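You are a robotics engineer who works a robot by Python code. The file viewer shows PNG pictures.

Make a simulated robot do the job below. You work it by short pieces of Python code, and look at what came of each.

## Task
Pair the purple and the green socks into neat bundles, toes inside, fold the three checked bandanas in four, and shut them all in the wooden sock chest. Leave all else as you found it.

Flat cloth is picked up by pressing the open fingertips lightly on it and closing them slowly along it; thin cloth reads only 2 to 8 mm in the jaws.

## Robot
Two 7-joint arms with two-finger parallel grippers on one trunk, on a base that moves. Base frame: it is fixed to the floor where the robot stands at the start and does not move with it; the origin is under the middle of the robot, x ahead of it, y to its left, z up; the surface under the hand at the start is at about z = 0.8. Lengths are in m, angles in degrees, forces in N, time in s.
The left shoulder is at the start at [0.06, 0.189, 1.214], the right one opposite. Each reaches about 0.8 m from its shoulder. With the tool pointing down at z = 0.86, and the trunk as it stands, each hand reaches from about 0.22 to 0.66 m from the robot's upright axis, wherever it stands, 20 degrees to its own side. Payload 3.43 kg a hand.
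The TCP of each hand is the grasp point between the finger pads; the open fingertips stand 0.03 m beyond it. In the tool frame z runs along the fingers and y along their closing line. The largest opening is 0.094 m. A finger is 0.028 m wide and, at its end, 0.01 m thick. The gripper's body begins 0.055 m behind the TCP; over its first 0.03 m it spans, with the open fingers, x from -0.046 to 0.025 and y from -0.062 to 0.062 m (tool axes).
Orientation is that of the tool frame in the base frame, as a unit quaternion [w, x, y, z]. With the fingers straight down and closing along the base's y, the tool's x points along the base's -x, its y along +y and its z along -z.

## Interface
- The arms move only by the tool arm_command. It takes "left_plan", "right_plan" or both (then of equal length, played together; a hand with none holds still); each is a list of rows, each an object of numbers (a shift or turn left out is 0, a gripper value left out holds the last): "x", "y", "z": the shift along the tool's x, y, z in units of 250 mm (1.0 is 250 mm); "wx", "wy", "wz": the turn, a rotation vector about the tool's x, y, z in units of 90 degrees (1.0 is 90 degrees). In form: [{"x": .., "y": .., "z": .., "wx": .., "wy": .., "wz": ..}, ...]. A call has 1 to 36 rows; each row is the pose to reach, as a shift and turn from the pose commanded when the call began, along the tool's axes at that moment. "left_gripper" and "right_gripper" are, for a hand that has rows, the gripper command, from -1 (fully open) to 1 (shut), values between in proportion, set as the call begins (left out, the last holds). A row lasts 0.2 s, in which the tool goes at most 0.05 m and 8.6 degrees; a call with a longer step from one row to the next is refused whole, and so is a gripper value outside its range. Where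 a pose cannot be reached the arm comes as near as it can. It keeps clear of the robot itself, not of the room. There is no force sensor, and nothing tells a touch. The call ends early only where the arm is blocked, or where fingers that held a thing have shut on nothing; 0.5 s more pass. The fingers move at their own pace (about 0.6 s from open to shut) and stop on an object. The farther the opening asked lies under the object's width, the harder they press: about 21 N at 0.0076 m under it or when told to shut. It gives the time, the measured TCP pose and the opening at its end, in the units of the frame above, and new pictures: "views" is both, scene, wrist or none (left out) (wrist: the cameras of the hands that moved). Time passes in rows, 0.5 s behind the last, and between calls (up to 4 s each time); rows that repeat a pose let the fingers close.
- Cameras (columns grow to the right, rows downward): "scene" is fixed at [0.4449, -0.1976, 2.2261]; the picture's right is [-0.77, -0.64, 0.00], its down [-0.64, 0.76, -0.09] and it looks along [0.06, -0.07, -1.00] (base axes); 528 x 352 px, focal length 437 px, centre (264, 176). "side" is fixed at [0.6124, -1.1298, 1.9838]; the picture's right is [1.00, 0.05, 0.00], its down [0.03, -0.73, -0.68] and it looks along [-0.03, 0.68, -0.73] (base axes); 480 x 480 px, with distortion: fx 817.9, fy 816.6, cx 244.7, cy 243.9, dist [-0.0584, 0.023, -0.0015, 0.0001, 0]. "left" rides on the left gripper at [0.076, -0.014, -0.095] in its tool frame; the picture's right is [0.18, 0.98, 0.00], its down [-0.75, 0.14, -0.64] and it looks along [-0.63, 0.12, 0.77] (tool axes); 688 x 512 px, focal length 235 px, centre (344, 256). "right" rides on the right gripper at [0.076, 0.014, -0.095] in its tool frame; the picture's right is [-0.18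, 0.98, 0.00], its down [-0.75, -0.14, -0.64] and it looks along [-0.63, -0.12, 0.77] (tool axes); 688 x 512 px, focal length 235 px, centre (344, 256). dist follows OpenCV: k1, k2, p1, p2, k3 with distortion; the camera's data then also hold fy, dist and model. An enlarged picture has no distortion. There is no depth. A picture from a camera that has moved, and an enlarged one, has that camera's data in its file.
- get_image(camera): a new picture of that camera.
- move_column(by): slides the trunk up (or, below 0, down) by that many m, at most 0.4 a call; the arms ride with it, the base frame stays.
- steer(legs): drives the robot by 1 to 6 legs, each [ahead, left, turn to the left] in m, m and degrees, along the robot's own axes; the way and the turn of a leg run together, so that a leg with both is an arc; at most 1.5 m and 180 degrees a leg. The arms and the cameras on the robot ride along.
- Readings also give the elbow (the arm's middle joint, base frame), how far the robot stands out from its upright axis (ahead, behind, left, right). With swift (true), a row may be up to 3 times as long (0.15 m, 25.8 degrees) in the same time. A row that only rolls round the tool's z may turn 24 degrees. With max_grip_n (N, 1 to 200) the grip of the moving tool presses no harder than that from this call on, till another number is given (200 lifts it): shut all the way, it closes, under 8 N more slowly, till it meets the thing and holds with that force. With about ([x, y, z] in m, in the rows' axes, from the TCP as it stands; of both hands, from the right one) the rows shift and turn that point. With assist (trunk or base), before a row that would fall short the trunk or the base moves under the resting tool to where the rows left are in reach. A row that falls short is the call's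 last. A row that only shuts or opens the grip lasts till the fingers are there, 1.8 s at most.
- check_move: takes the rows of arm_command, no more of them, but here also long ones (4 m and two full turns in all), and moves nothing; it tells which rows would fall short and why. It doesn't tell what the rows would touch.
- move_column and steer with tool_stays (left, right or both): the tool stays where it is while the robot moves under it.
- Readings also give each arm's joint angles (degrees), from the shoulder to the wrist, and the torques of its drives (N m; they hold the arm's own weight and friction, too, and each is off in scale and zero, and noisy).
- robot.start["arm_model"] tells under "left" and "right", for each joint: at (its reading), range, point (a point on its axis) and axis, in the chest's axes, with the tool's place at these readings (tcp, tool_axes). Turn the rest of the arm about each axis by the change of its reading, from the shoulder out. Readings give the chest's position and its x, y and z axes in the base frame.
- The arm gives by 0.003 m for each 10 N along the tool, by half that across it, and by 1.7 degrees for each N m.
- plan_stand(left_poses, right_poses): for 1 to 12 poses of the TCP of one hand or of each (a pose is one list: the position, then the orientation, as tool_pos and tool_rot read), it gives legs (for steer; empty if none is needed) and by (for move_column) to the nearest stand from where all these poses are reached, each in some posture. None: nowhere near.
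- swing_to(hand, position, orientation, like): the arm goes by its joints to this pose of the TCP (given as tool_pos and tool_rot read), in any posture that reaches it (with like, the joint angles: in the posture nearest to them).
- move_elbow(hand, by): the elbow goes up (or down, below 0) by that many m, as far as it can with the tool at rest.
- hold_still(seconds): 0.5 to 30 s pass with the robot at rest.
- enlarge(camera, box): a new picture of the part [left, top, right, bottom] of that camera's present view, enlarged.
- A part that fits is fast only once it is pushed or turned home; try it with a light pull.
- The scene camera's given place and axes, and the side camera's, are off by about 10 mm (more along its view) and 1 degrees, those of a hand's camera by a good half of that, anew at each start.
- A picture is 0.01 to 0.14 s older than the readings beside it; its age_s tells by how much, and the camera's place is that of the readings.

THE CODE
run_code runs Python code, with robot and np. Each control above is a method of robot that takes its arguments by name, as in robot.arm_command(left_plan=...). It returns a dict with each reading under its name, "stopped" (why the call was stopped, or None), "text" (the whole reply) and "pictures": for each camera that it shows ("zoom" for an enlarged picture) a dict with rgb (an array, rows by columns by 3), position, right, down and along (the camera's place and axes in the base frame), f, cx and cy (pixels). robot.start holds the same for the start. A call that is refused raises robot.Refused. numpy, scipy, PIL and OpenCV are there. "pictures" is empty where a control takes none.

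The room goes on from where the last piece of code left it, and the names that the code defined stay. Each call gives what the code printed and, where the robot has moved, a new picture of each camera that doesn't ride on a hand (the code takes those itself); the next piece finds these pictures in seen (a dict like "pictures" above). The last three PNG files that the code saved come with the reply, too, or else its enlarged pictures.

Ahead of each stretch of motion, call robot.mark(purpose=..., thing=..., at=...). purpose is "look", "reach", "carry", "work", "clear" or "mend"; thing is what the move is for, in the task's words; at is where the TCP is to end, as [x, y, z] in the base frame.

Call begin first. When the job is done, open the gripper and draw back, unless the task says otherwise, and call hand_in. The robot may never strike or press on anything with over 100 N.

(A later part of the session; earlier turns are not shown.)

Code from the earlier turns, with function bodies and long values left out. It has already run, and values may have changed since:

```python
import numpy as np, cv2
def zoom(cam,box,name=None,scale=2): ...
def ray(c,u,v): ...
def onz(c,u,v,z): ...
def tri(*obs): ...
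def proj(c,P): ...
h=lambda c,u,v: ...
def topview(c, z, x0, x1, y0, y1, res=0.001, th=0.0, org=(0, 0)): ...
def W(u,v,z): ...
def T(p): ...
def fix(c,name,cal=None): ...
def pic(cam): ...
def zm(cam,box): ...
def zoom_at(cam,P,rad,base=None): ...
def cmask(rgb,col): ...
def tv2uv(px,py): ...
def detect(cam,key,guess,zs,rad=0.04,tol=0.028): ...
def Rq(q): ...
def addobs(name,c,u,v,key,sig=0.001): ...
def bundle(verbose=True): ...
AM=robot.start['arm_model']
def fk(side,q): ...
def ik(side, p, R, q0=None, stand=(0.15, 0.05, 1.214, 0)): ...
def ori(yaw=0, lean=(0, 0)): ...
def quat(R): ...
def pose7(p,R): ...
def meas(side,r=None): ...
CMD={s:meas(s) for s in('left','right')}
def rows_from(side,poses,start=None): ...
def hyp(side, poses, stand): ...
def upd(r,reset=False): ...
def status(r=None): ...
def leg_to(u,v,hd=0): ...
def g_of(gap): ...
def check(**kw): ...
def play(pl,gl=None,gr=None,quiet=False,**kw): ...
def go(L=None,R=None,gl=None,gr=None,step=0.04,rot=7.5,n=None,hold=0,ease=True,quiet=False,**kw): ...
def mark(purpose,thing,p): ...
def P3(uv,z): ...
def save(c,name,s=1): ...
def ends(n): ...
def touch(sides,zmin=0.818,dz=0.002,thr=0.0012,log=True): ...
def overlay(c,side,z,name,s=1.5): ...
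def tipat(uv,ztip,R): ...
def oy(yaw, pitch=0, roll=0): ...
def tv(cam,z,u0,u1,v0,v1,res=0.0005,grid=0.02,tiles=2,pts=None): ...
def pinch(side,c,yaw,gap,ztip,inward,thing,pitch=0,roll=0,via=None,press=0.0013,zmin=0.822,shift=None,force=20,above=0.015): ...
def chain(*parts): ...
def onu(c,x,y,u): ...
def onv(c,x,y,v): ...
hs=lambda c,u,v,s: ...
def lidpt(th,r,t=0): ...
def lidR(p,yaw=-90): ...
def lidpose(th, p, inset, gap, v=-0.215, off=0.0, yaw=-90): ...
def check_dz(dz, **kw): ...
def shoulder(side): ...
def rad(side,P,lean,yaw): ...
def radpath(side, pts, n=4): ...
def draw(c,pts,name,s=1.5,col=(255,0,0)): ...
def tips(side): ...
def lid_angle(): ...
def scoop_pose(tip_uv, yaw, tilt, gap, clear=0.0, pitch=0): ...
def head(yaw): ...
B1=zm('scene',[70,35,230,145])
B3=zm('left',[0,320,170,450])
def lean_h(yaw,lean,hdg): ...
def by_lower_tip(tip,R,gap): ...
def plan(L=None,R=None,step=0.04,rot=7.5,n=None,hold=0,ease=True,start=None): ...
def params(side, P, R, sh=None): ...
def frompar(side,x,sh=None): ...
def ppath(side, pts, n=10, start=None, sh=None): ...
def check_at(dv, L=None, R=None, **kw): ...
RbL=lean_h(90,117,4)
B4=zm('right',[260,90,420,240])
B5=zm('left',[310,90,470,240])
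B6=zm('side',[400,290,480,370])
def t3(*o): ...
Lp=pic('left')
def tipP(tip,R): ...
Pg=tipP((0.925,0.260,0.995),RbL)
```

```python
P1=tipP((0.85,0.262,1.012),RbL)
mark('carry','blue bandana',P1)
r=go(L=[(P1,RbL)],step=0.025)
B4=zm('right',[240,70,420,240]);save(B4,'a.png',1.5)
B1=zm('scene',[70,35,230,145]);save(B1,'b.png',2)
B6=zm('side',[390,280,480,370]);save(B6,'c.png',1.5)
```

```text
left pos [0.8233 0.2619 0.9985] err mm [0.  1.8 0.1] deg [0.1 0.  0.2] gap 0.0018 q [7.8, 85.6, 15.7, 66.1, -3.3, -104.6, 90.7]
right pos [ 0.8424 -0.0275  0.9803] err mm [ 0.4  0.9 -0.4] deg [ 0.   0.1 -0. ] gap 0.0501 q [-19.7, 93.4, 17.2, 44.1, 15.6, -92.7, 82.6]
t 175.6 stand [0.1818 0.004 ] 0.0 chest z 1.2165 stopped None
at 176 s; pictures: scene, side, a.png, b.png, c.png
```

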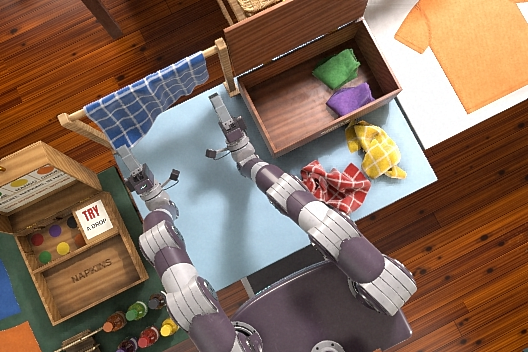

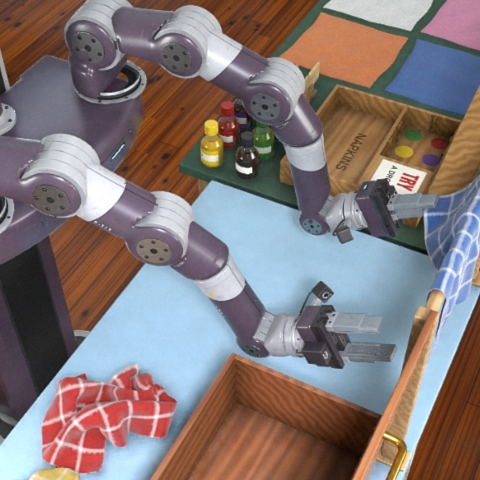

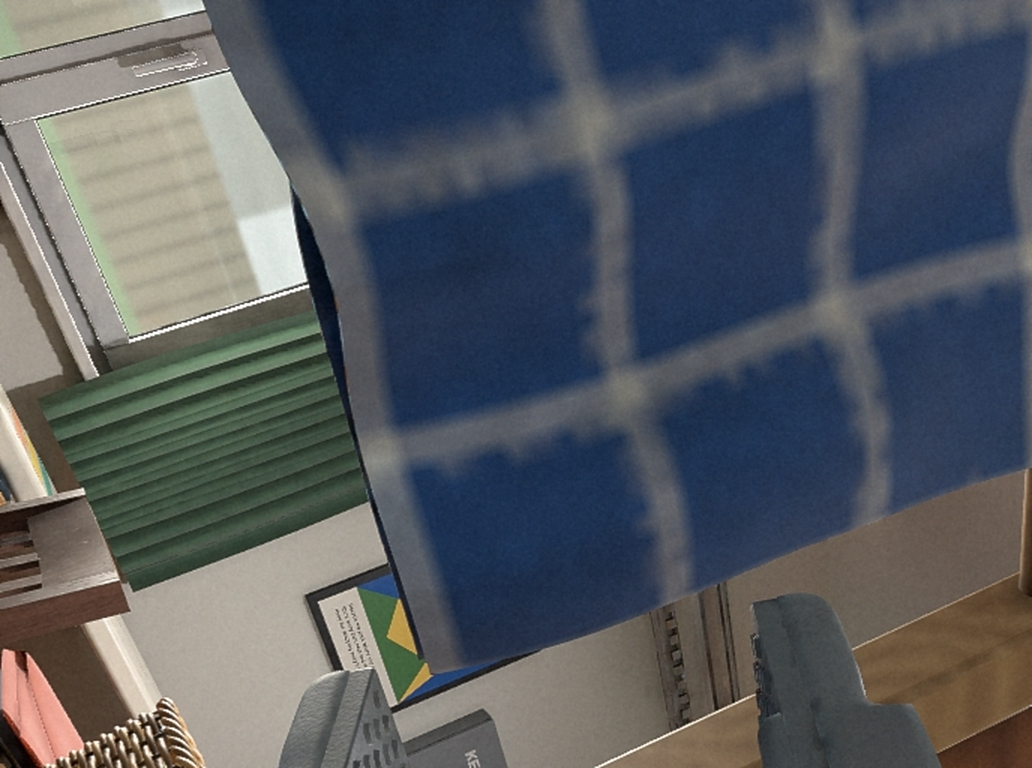

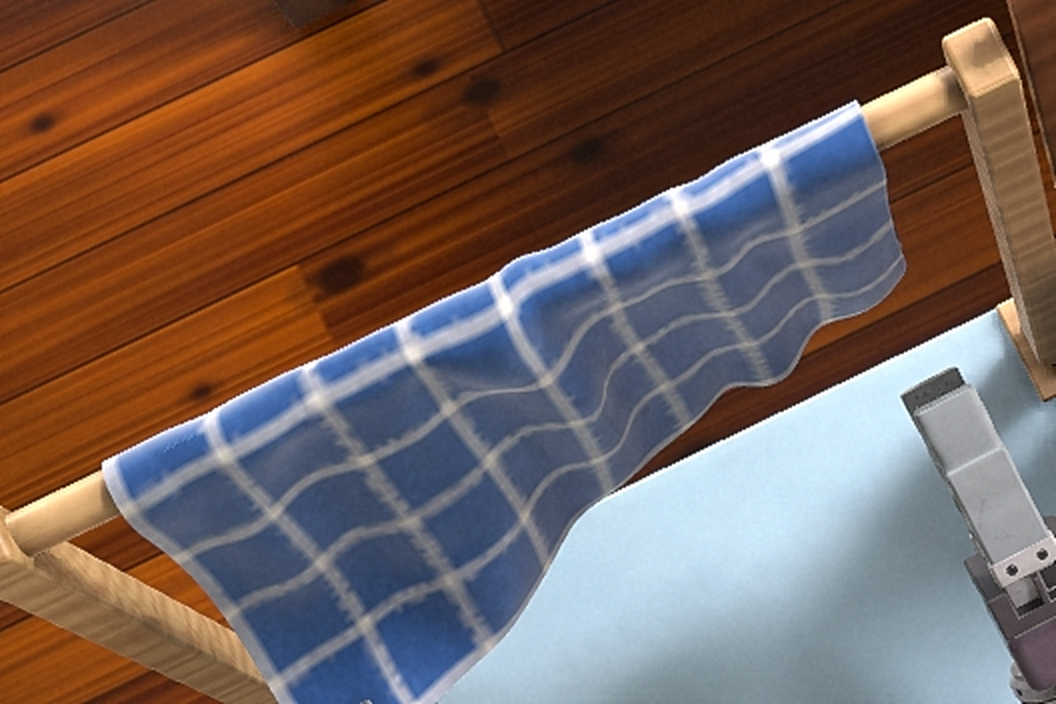

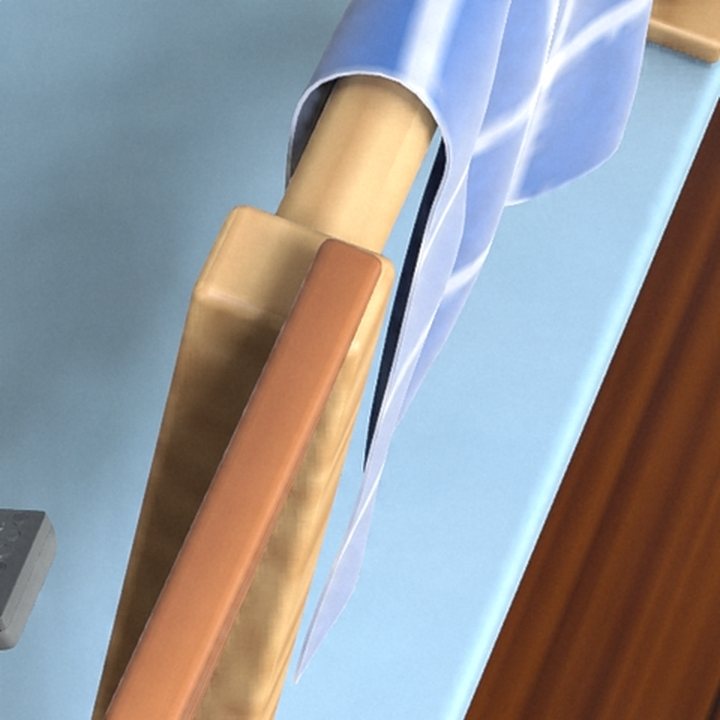

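```python
R1=lean_h(90,96,4);P1=tipP((0.772,0.270,1.085),R1)
mark('carry','blue bandana',P1)
kw=dict(L=[(tipP((0.81,0.266,1.04),lean_h(90,106,4)),lean_h(90,106,4)),(P1,R1)],step=0.025)
if 'every row' in check(**kw):
    r=go(**kw)
    B4=zm('right',[220,20,440,240]);save(B4,'a.png',1.5)
    B1=zm('scene',[70,35,250,175]);save(B1,'b.png',2)
    B6=zm('side',[380,260,480,370]);save(B6,'c.png',1.5)
```

```text
6 rows: every row is in reach
left pos [0.7415 0.2696 1.0818] err mm [-0.8  1.7 -0.1] deg [-0.   0.2  0.1] gap 0.0018 q [11.5, 47.4, 26.7, 109.0, -7.2, -99.1, 89.6]
right pos [ 0.8424 -0.0275  0.9803] err mm [ 0.4  0.9 -0.4] deg [ 0.   0.1 -0. ] gap 0.0501 q [-19.7, 93.5, 17.1, 44.0, 15.6, -92.6, 82.6]
t 177.4 stand [0.1818 0.004 ] 0.0 chest z 1.2165 stopped None
at 177 s; pictures: scene, side, a.png, b.png, c.png
```

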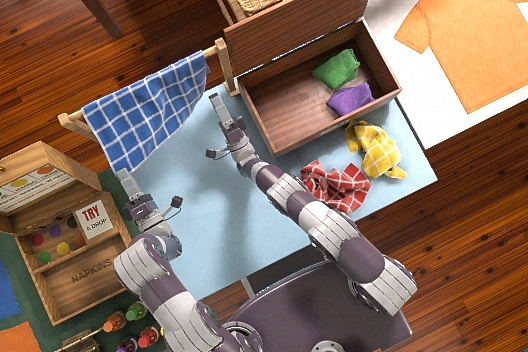

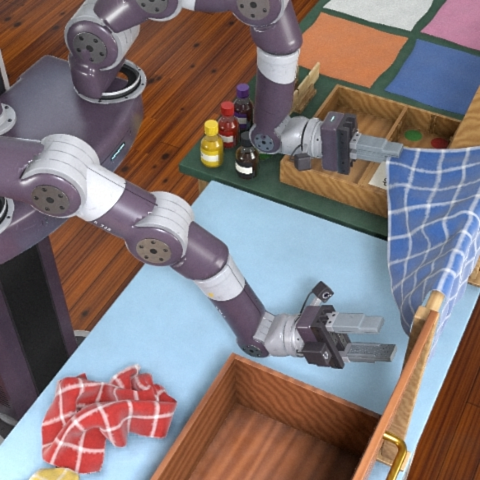

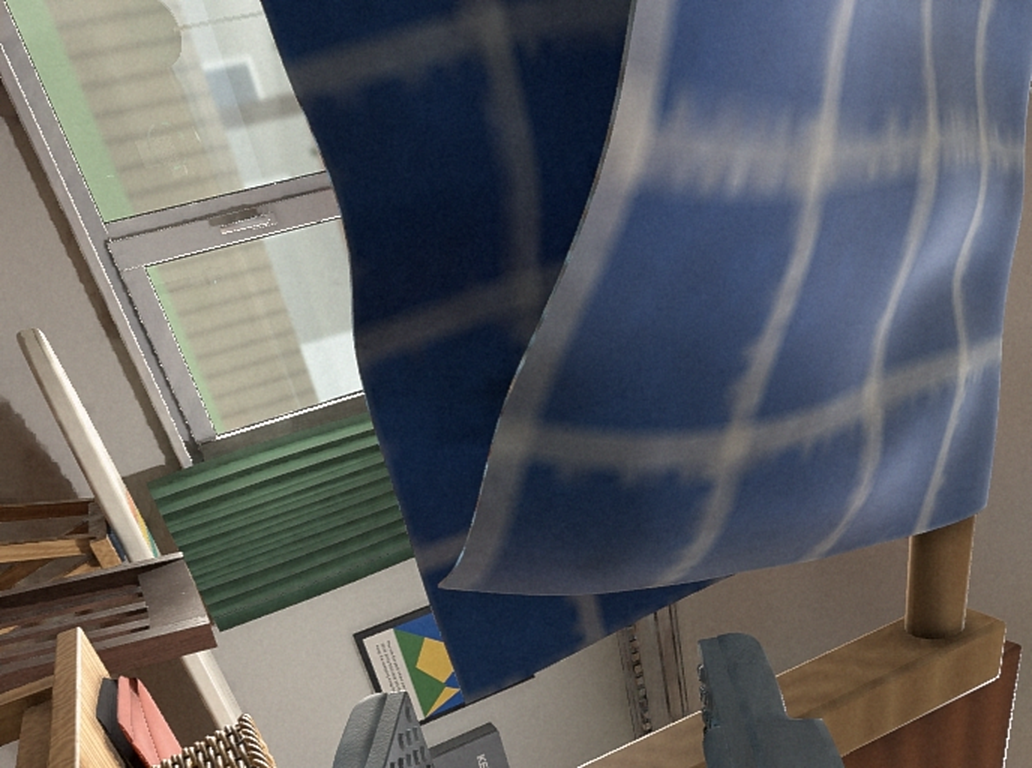

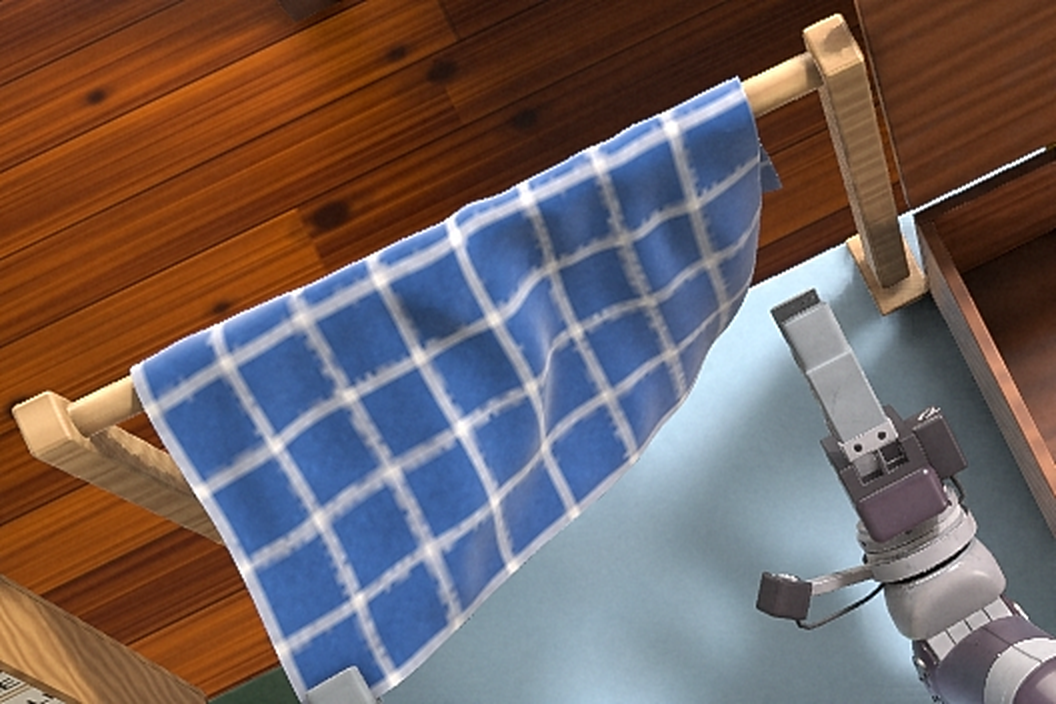

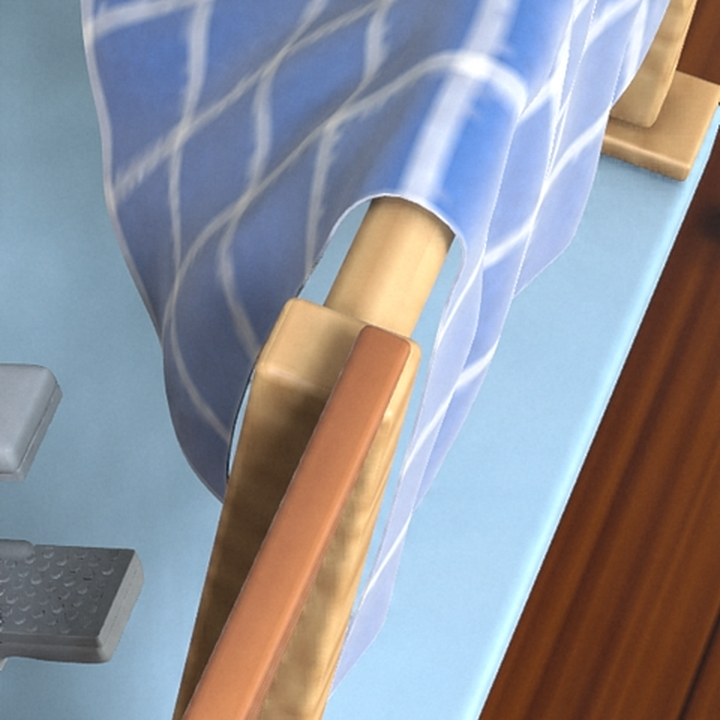

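```python
print('1,1',t3(hs(B4,735,447,1.5),h(B1,713,262)))
print('1,2',t3(hs(B4,868,403,1.5),h(B1,694,203)))
print('edge1',t3(hs(B4,675,585,1.5),h(B1,758,226)))
print('hem1',t3(hs(B4,497,437,1.5),h(B1,728,318)),t3(hs(B4,497,437,1.5),hs(B6,163,350,1.5)))
print('corner',t3(hs(B4,441,588,1.5),hs(B6,226,505,1.5)))
for u in (0.89,0.90,0.91,0.92): print(onu(*hs(B4,441,588,1.5),u),onu(*hs(B4,497,437,1.5),u))
```

```text
1,1 (array([0.8952, 0.0013, 1.0523]), array([0.3, 0.3]))
1,2 (array([ 0.9106, -0.0041,  1.101 ]), array([1., 1.]))
edge1 (array([ 0.9068, -0.0285,  1.0411]), array([0.7, 0.7]))
hem1 (array([0.8826, 0.0139, 0.9982]), array([6.1, 6.1])) (array([0.8726, 0.0226, 0.9949]), array([0.4, 0.4]))
corner (array([ 0.8996, -0.0059,  0.9858]), array([0.1, 0.1]))
[ 0.89   -0.0025  0.9835] [0.89   0.0185 1.0008]
[ 0.9    -0.0061  0.9859] [0.9    0.0163 1.0044]
[ 0.91   -0.0098  0.9883] [0.91   0.0142 1.008 ]
[ 0.92   -0.0134  0.9906] [0.92   0.012  1.0115]
at 177 s; pictures: none, as the robot has not moved
```

```python
RbR2=lean_h(-90,115,11);Pg=tipP((0.907,0.008,1.005),RbR2)
kw=dict(R=[(Pg+[-0.03,-0.005,-0.01],RbR2),(Pg+[-0.006,0,-0.004],RbR2),(Pg,RbR2)],step=0.02)
if 'every row' in check(**kw):
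    mark('reach','blue bandana',Pg)
    r=go(**kw,gr=0.06,quiet=True)
    save(zm('right',[230,110,450,275]),'c.png')
    r=go(R=[(Pg,RbR2)],n=1,hold=2,gr=0,max_grip_n=20)
    save(zm('right',[230,110,450,275]),'b.png')
    save(zm('side',[360,280,470,390]),'a.png',1.5)
```

```text
4 rows: every row is in reach
left pos [0.7418 0.2696 1.0818] err mm [-0.5  1.7 -0.1] deg [ 0.  -0.   0.1] gap 0.0018 q [11.5, 47.4, 26.7, 108.9, -7.3, -99.1, 89.6]
right pos [0.8806 0.0027 0.9925] err mm [ 0.3 -0.1  0.2] deg [-0.2  0.   0.1] gap 0.0022 q [-18.3, 98.2, 10.3, 36.9, 6.3, -80.7, 85.8]
t 184.7 stand [0.1818 0.004 ] 0.0 chest z 1.2165 stopped None
at 185 s; pictures: scene, side, c.png, b.png, a.png
```

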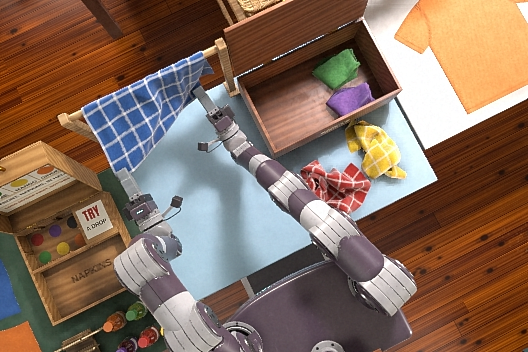

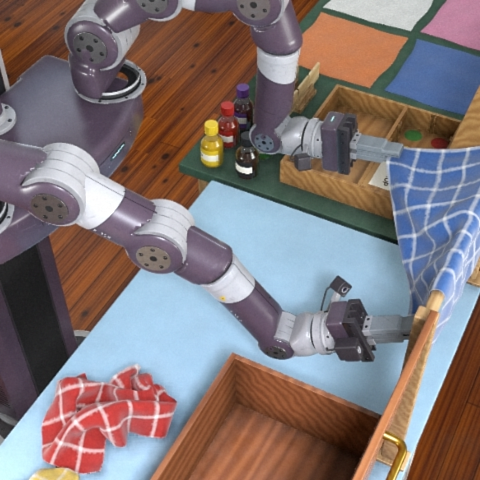

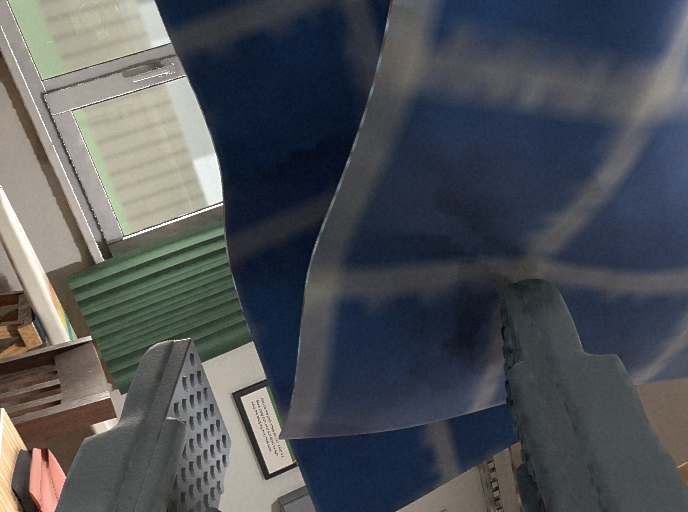

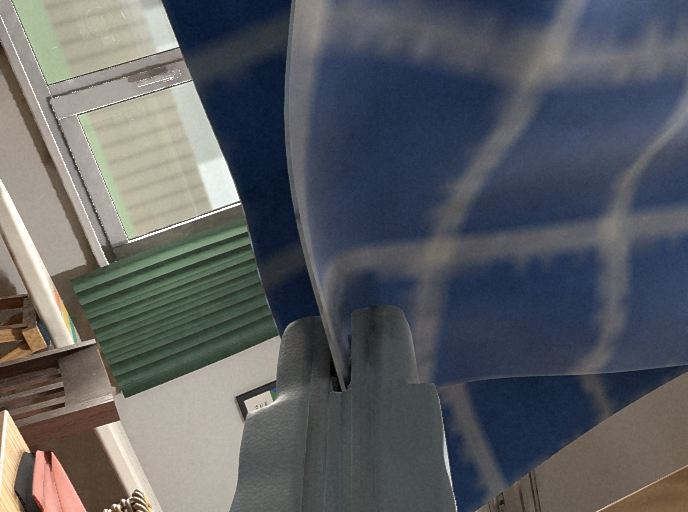

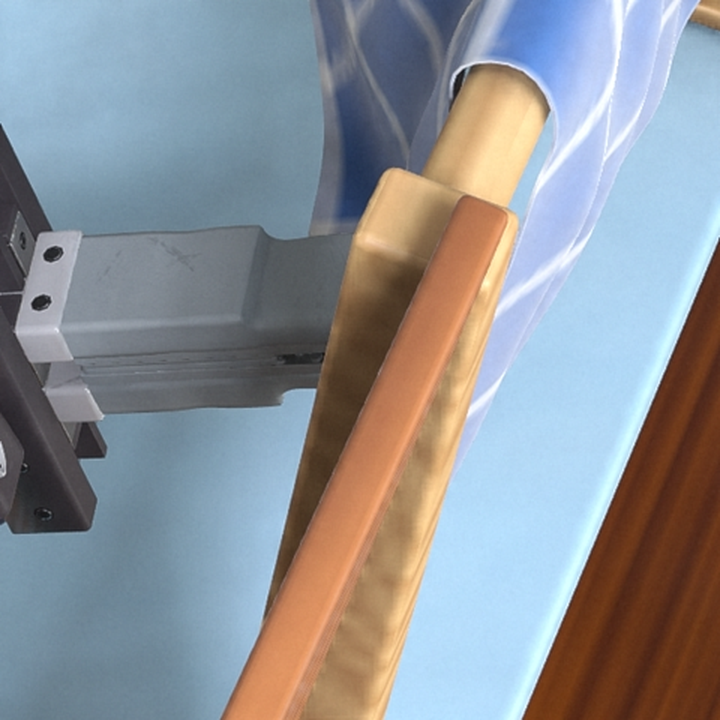

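```python
def tp(side,tip,lean,yaw,sl=0):
    # ppath point for a fingertip position
    tip=np.array(tip,float);P=tip.copy()
    for _ in range(4): P=tip-0.03*frompar(side,np.r_[P,lean,sl,yaw])[1][:,2]
    return (P,lean,sl,yaw)
print(params('left',*CMD['left']),params('right',*CMD['right']))
VLf,VRf=0.272,-0.022
wR=[tp('right',(0.85,-0.015,1.04),106,-90,-8),tp('right',(0.775,VRf,1.11),92,-90,-8),tp('right',(0.69,VRf,1.19),70,-90,0),tp('right',(0.59,VRf,1.21),45,-90),tp('right',(0.53,VRf,1.16),25,-90)]
wL=[tp('left',(0.772,0.270,1.09),95,90,-3),tp('left',(0.768,VLf,1.115),90,90,-2),tp('left',(0.69,VLf,1.19),70,90),tp('left',(0.59,VLf,1.21),45,90),tp('left',(0.53,VLf,1.16),25,90)]
kw=dict(L=ppath('left',wL),R=ppath('right',wR),step=0.03)
if 'every row' in check(**kw):
    mark('carry','blue bandana',wR[-1][0])
    r=go(**kw)
    save(pic('left'),'a.png');save(pic('right'),'b.png')
```

```text
[ 0.7422  0.2679  1.0819 95.7583 -6.8085 94.    ] [  0.8803   0.0028   0.9923 114.5587 -10.0649 -79.    ]
19 rows: every row is in reach
left pos [0.5179 0.2701 1.1864] err mm [ 0.2  1.3 -0.8] deg [0.1 0.2 0. ] gap 0.0018 q [15.4, -13.2, 6.8, 140.4, 0.3, 21.2, 74.5]
right pos [ 0.5183 -0.028   1.1873] err mm [-0.6  0.1  0.1] deg [-0.2 -0.2  0. ] gap 0.0022 q [-29.6, -10.8, 12.3, 131.8, -1.4, 21.6, 120.6]
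t 189.6 stand [0.1818 0.004 ] 0.0 chest z 1.2193 stopped None
at 190 s; pictures: scene, side, a.png, b.png
```

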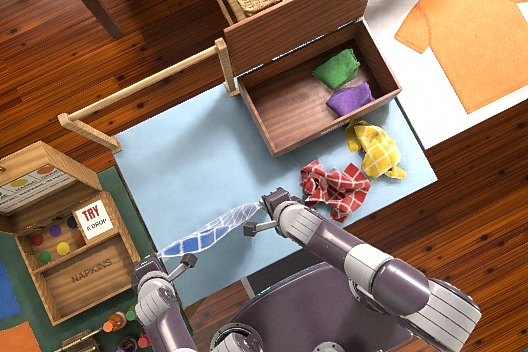

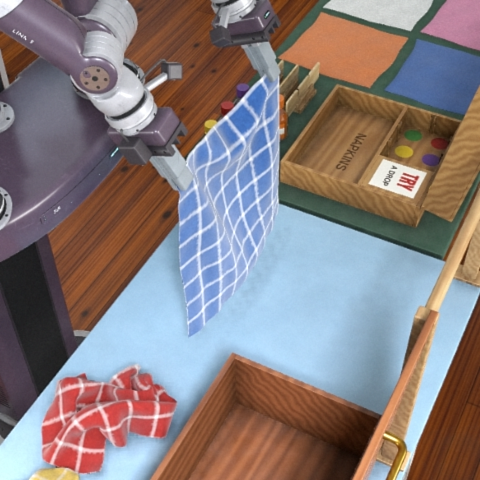

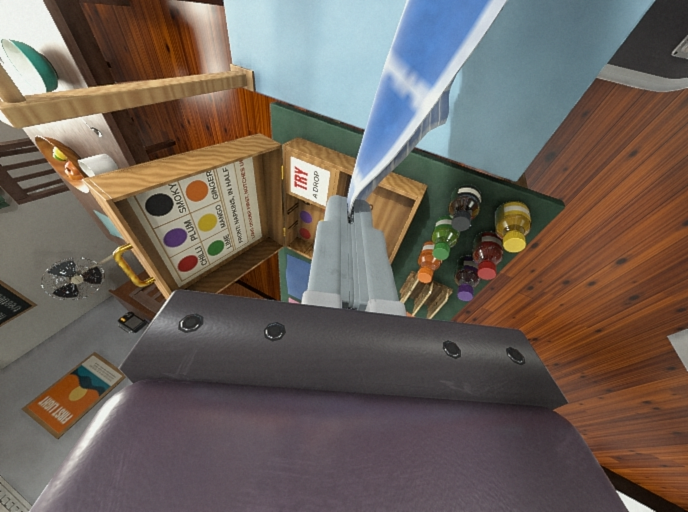

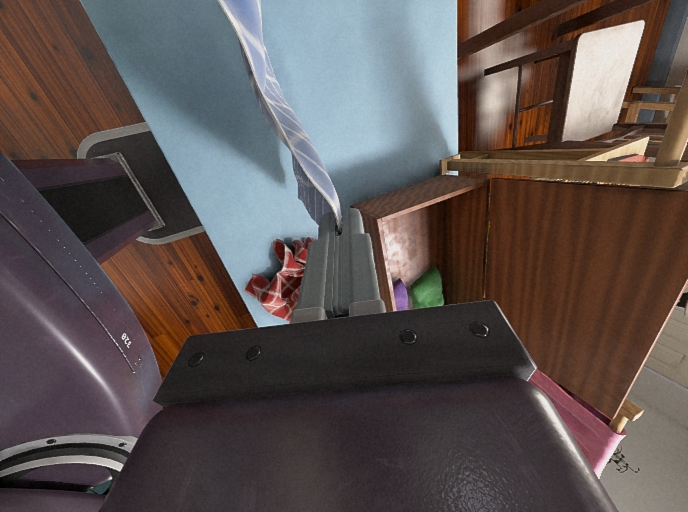

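```python
a=zm('side',[140,50,320,350]);save(a,'a.png',2)
b=zm('scene',[140,180,290,280]);save(b,'b.png',2)
for u in (0.52,0.53,0.54,0.55): print(onu(pic('side'),188,337,u),onv(pic('side'),188,337,-0.04))
```

```text
[ 0.52   -0.0365  0.7914] [ 0.5224 -0.04    0.7971]
[ 0.53   -0.0509  0.815 ] [ 0.5224 -0.04    0.7971]
[ 0.54   -0.0653  0.8385] [ 0.5224 -0.04    0.7971]
[ 0.55   -0.0797  0.862 ] [ 0.5224 -0.04    0.7971]
at 193 s; pictures: a.png, b.png
```

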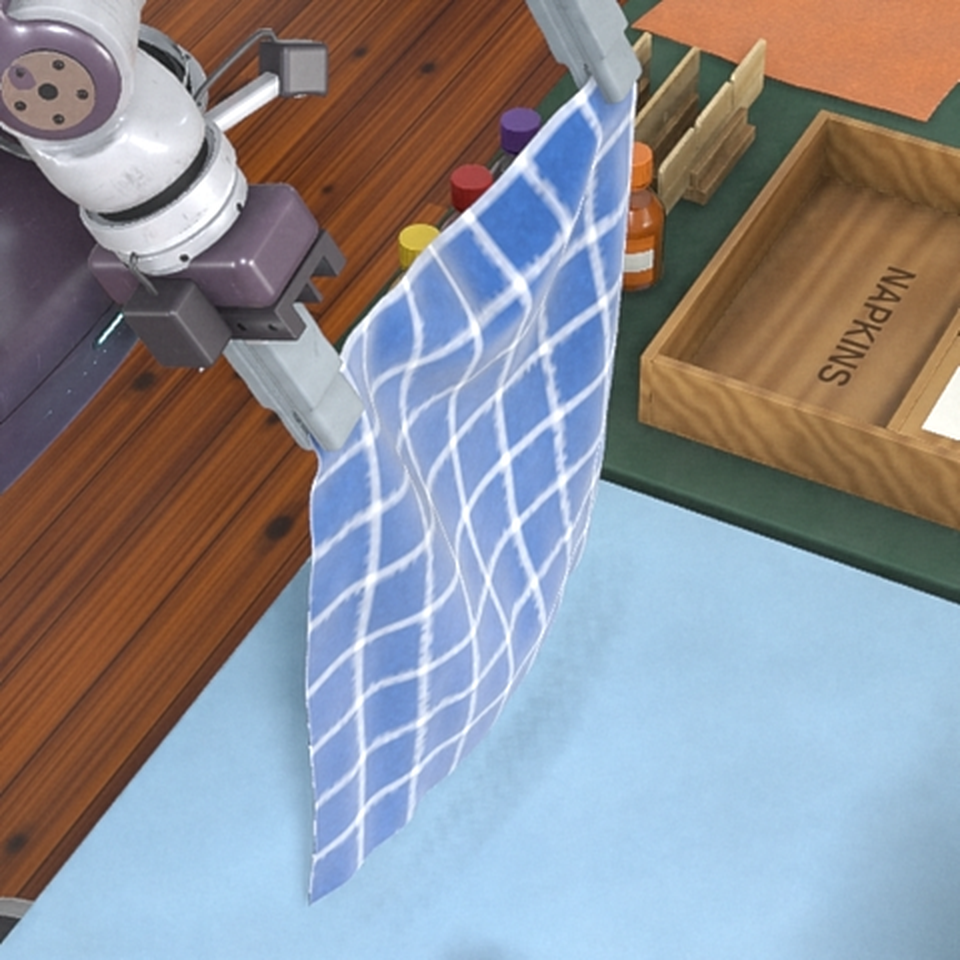

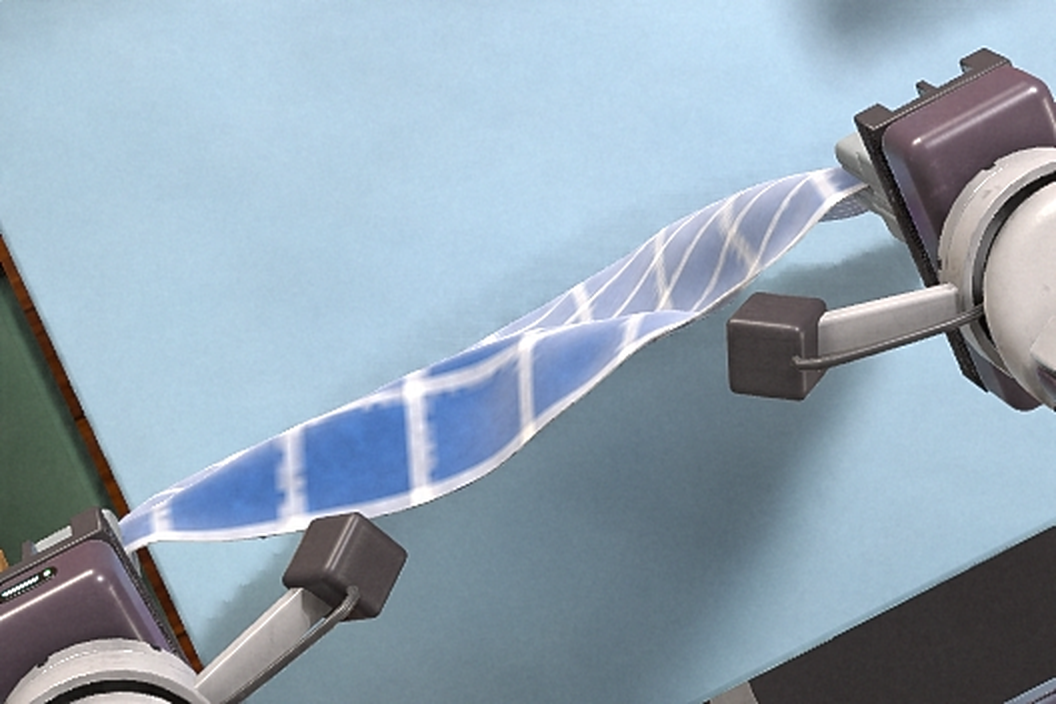

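```python
VLf,VRf=0.276,-0.027
prof=[(0.555,1.135,22),(0.60,1.085,18),(0.67,1.02,15),(0.74,0.968,15)]
wR=[tp('right',(u,VRf,z),l,-90) for u,z,l in prof];wL=[tp('left',(u,VLf,z),l,90) for u,z,l in prof]
kw=dict(L=ppath('left',wL),R=ppath('right',wR),step=0.025)
if 'every row' in check(**kw):
    mark('work','blue bandana',wR[-1][0])
    r=go(**kw)
    save(tv('scene',0.80,0.46,0.84,-0.10,0.35,0.0005),'a.png')
    save(zm('side',[150,130,400,380]),'b.png',2)
```

```text
14 rows: every row is in reach
left pos [0.7325 0.2767 0.9956] err mm [ 0.2  1.9 -1.4] deg [0.3 0.1 0.2] gap 0.0018 q [9.5, 43.6, 11.0, 90.7, -0.8, 19.6, 81.6]
right pos [ 0.7329 -0.029   0.997 ] err mm [0.4 0.3 0. ] deg [-0.  -0.   0.3] gap 0.0022 q [-17.5, 44.5, 13.7, 83.5, -0.1, 23.2, 107.1]
t 196.3 stand [0.1818 0.004 ] 0.0 chest z 1.2193 stopped None
at 197 s; pictures: scene, side, a.png, b.png
```

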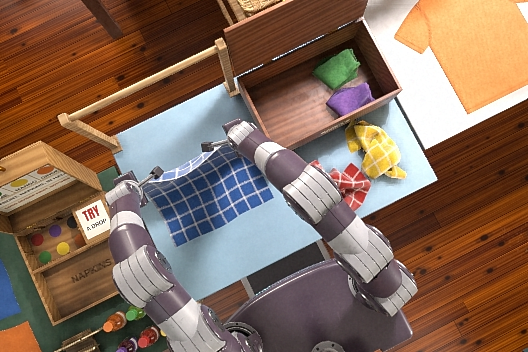

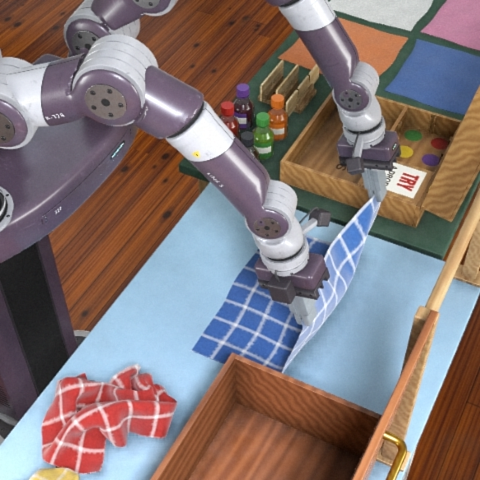

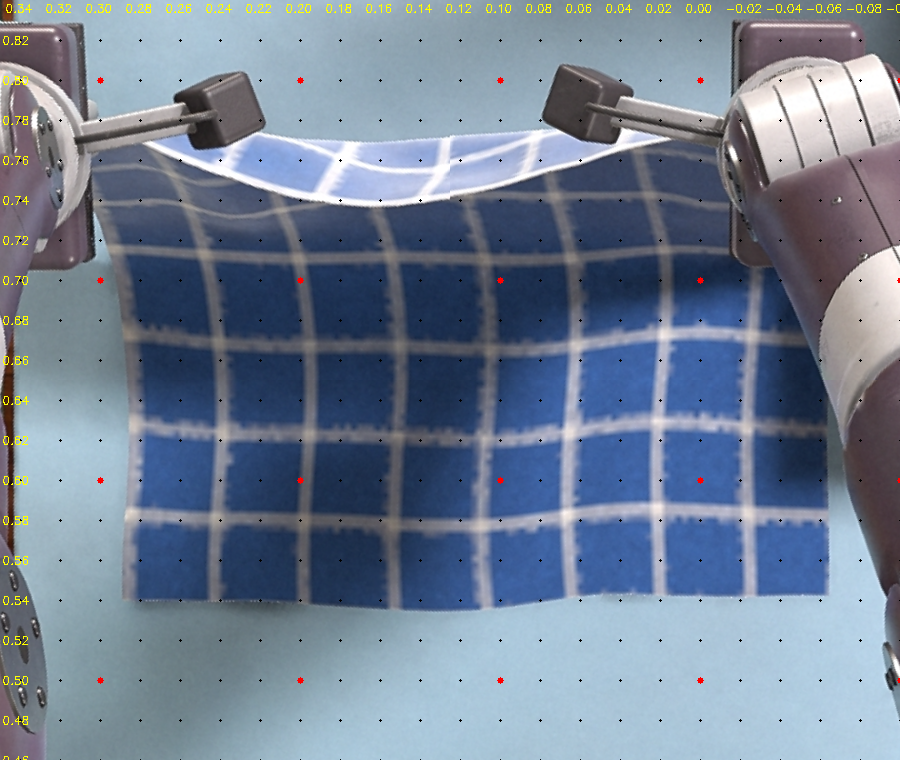

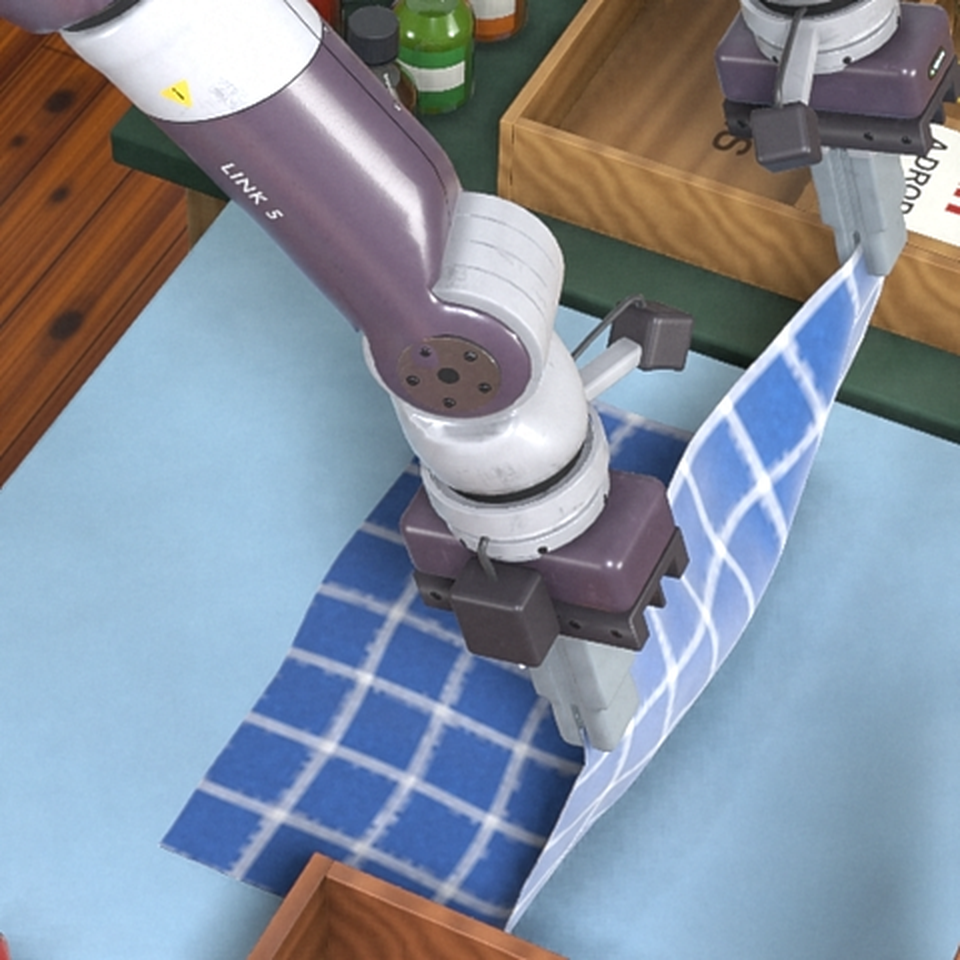

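```python
import inspect
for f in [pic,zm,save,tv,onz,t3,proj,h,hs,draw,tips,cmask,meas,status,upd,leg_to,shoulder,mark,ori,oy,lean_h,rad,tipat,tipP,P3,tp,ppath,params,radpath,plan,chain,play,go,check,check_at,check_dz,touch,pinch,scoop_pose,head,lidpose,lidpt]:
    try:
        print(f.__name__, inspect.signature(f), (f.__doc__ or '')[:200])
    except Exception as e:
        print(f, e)
status()
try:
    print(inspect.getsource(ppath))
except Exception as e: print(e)
s=pic('scene'); sd=pic('side')
save(sd['rgb'],'side.png',2)
save(pic('left')['rgb'],'l.png',1.5); save(pic('right')['rgb'],'r.png',1.5)
```

```text
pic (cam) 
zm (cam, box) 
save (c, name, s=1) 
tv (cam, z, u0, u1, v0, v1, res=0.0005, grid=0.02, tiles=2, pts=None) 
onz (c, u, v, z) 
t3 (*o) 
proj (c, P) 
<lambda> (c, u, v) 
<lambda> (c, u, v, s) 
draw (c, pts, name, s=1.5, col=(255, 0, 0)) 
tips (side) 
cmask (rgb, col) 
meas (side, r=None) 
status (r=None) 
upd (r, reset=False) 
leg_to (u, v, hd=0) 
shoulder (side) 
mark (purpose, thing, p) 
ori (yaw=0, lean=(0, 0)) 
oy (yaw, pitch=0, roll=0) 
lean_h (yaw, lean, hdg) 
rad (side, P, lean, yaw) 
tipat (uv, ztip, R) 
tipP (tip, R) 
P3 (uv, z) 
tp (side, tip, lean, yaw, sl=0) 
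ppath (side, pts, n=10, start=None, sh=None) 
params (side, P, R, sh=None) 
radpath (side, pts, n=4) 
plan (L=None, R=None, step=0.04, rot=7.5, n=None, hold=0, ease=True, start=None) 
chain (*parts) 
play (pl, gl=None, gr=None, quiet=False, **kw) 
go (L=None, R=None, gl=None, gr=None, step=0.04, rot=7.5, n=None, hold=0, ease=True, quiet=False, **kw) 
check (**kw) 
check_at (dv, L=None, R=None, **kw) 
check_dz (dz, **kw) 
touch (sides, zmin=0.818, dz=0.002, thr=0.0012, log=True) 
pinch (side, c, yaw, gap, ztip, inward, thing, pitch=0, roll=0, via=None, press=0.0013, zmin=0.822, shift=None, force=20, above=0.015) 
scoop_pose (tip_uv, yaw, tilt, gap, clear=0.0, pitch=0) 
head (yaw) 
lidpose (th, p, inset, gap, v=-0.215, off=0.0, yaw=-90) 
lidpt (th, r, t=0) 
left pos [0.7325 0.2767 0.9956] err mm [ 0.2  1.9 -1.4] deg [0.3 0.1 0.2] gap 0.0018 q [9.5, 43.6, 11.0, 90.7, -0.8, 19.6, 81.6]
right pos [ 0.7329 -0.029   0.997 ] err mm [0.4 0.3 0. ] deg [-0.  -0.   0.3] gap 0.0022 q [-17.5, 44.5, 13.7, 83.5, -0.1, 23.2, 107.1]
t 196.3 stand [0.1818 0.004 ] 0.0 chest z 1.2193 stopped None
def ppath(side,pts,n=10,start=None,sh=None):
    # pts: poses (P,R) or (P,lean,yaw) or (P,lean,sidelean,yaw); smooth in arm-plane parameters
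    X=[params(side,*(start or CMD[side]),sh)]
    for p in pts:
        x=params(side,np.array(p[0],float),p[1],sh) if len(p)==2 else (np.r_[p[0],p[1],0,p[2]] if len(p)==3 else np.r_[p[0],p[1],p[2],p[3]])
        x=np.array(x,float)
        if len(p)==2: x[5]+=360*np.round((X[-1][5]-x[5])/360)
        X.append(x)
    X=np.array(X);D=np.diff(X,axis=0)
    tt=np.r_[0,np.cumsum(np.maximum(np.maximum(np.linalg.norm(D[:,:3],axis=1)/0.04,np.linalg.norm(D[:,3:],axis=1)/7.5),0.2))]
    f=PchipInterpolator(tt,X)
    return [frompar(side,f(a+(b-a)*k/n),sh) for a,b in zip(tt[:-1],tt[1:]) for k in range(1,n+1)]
at 197 s; pictures: side.png, l.png, r.png
```

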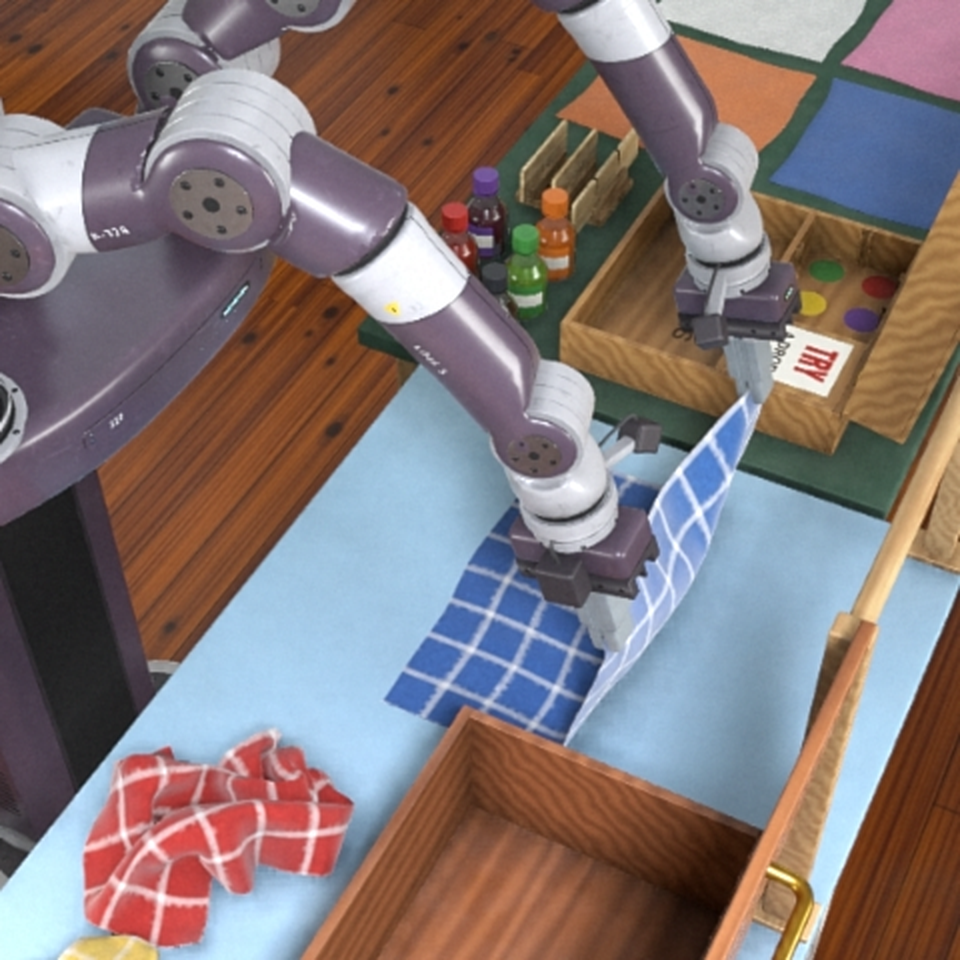

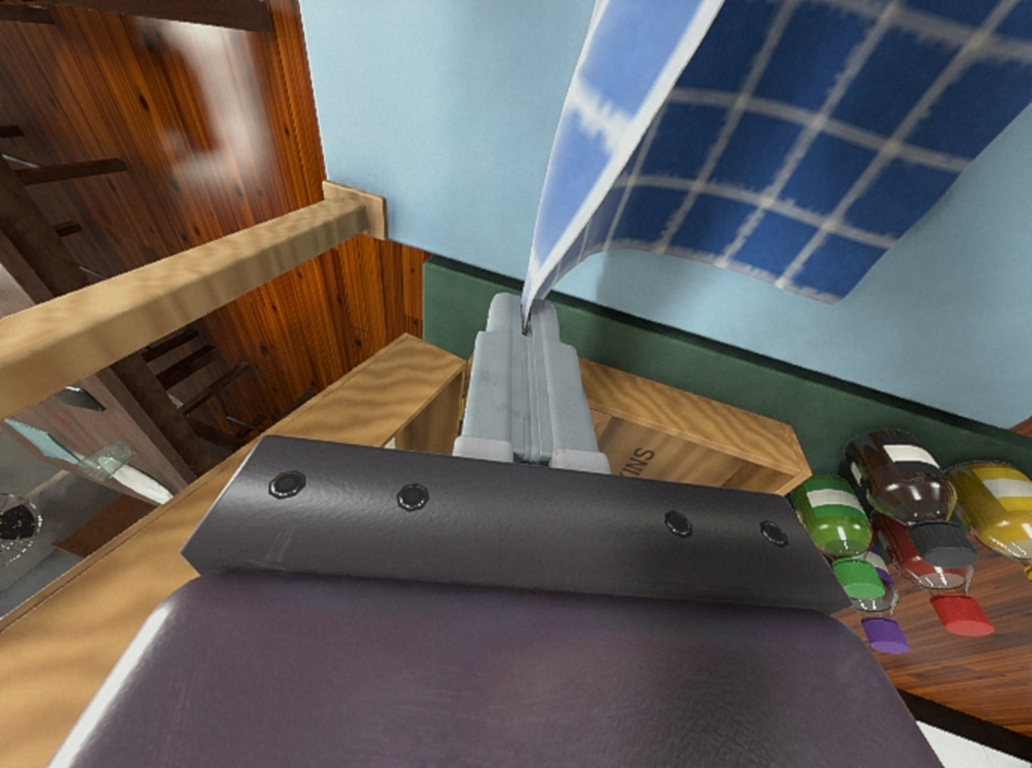

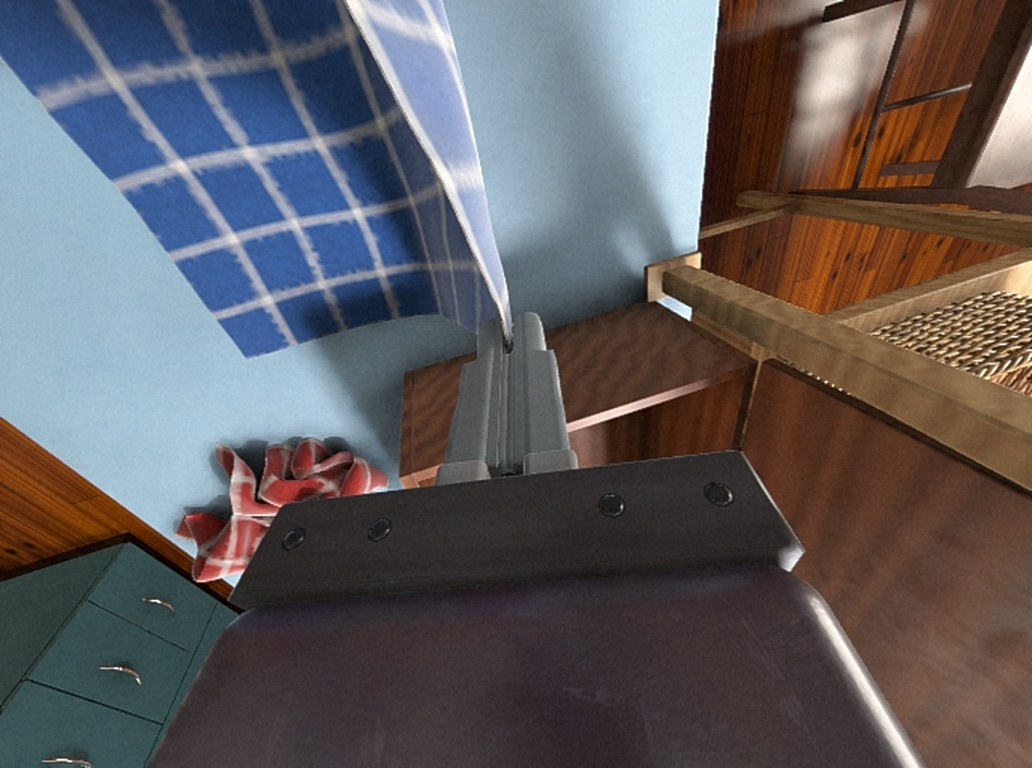

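```python
def tq(tip,R): return (tipP(tip,R),R)
def wayB(side,vs,yaw):
    out=[]
    for (u,z,lean,fr),v in zip([(0.70,0.950,18,0.5),(0.64,0.905,24,0.25),(0.595,0.858,30,0.1),(0.572,0.826,34,0.0)],vs):
        d=np.array([u,v])-shoulder(side)[:2];d/=np.linalg.norm(d)
        dd=fr*d+(1-fr)*np.array([1,0]);dd/=np.linalg.norm(dd)
        out.append(tq((u,v,z),ori(yaw,tuple(lean*dd))))
    return out
Lw=wayB('left',[0.275,0.273,0.272,0.272],90);Rw=wayB('right',[-0.036,-0.043,-0.046,-0.046],-90)
t=check(L=Lw,R=Rw,step=0.022)
```

```text
13 rows: left hand would fall short: row 8 (row 8: joint 3 at its end (1 is at the shoulder); short by 0.006 m and 1.0 degrees; another posture of the arm reaches the last pose; with assist the robot looks for a place from which the rows are in reach)
right hand would fall short: row 8, 9, 10, 11, 12, 13 (row 8: joint 3, 7 at its end (1 is at the shoulder); short by 0.007 m and 1.0 degrees; another posture of the arm reaches the last pose; with assist the robot looks for a place from which the rows are in reach)
at 197 s; pictures: scene, side
```

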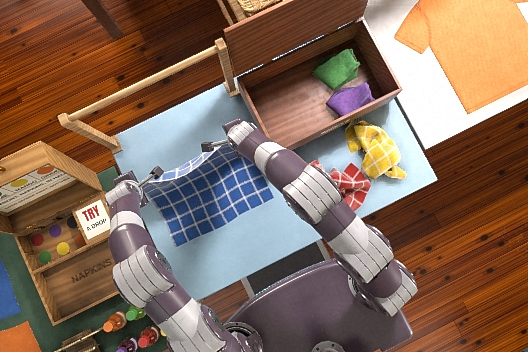

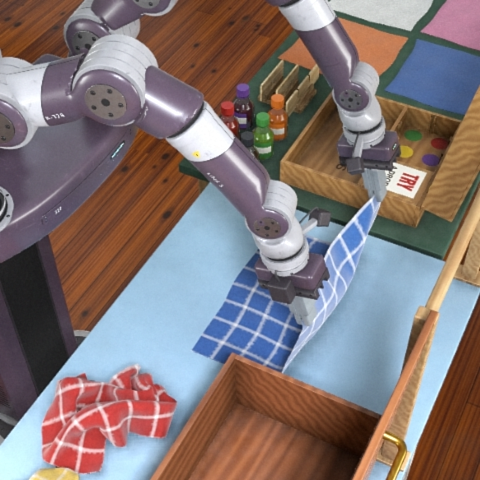

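```python
for s in AM: print(s,AM[s]['range'])
for s,w in(('left',Lw),('right',Rw)):
    for p,R in w: print(s,params(s,p,R).round(3))
```

```text
left [[-129.0, 129.0], [-18.0, 155.0], [-26.0, 95.0], [2.0, 147.0], [-164.0, 164.0], [-115.0, 55.0], [-172.0, 172.0]]
right [[-129.0, 129.0], [-18.0, 155.0], [-26.0, 95.0], [2.0, 147.0], [-164.0, 164.0], [-115.0, 55.0], [-172.0, 172.0]]
left [ 0.691  0.274  0.979 17.933 -1.549 90.   ]
left [ 0.628  0.272  0.932 23.744 -3.496 90.   ]
left [ 0.58   0.272  0.884 29.42  -5.872 90.   ]
left [ 0.555  0.272  0.851 33.062 -7.933 90.   ]
right [  0.691  -0.037   0.979  17.782  -2.793 -90.   ]
right [  0.628  -0.044   0.932  23.209  -6.11  -90.   ]
right [  0.58   -0.047   0.884  28.268 -10.046 -90.   ]
right [  0.555  -0.046   0.851  31.243 -13.412 -90.   ]
at 197 s; pictures: none, as the robot has not moved
```

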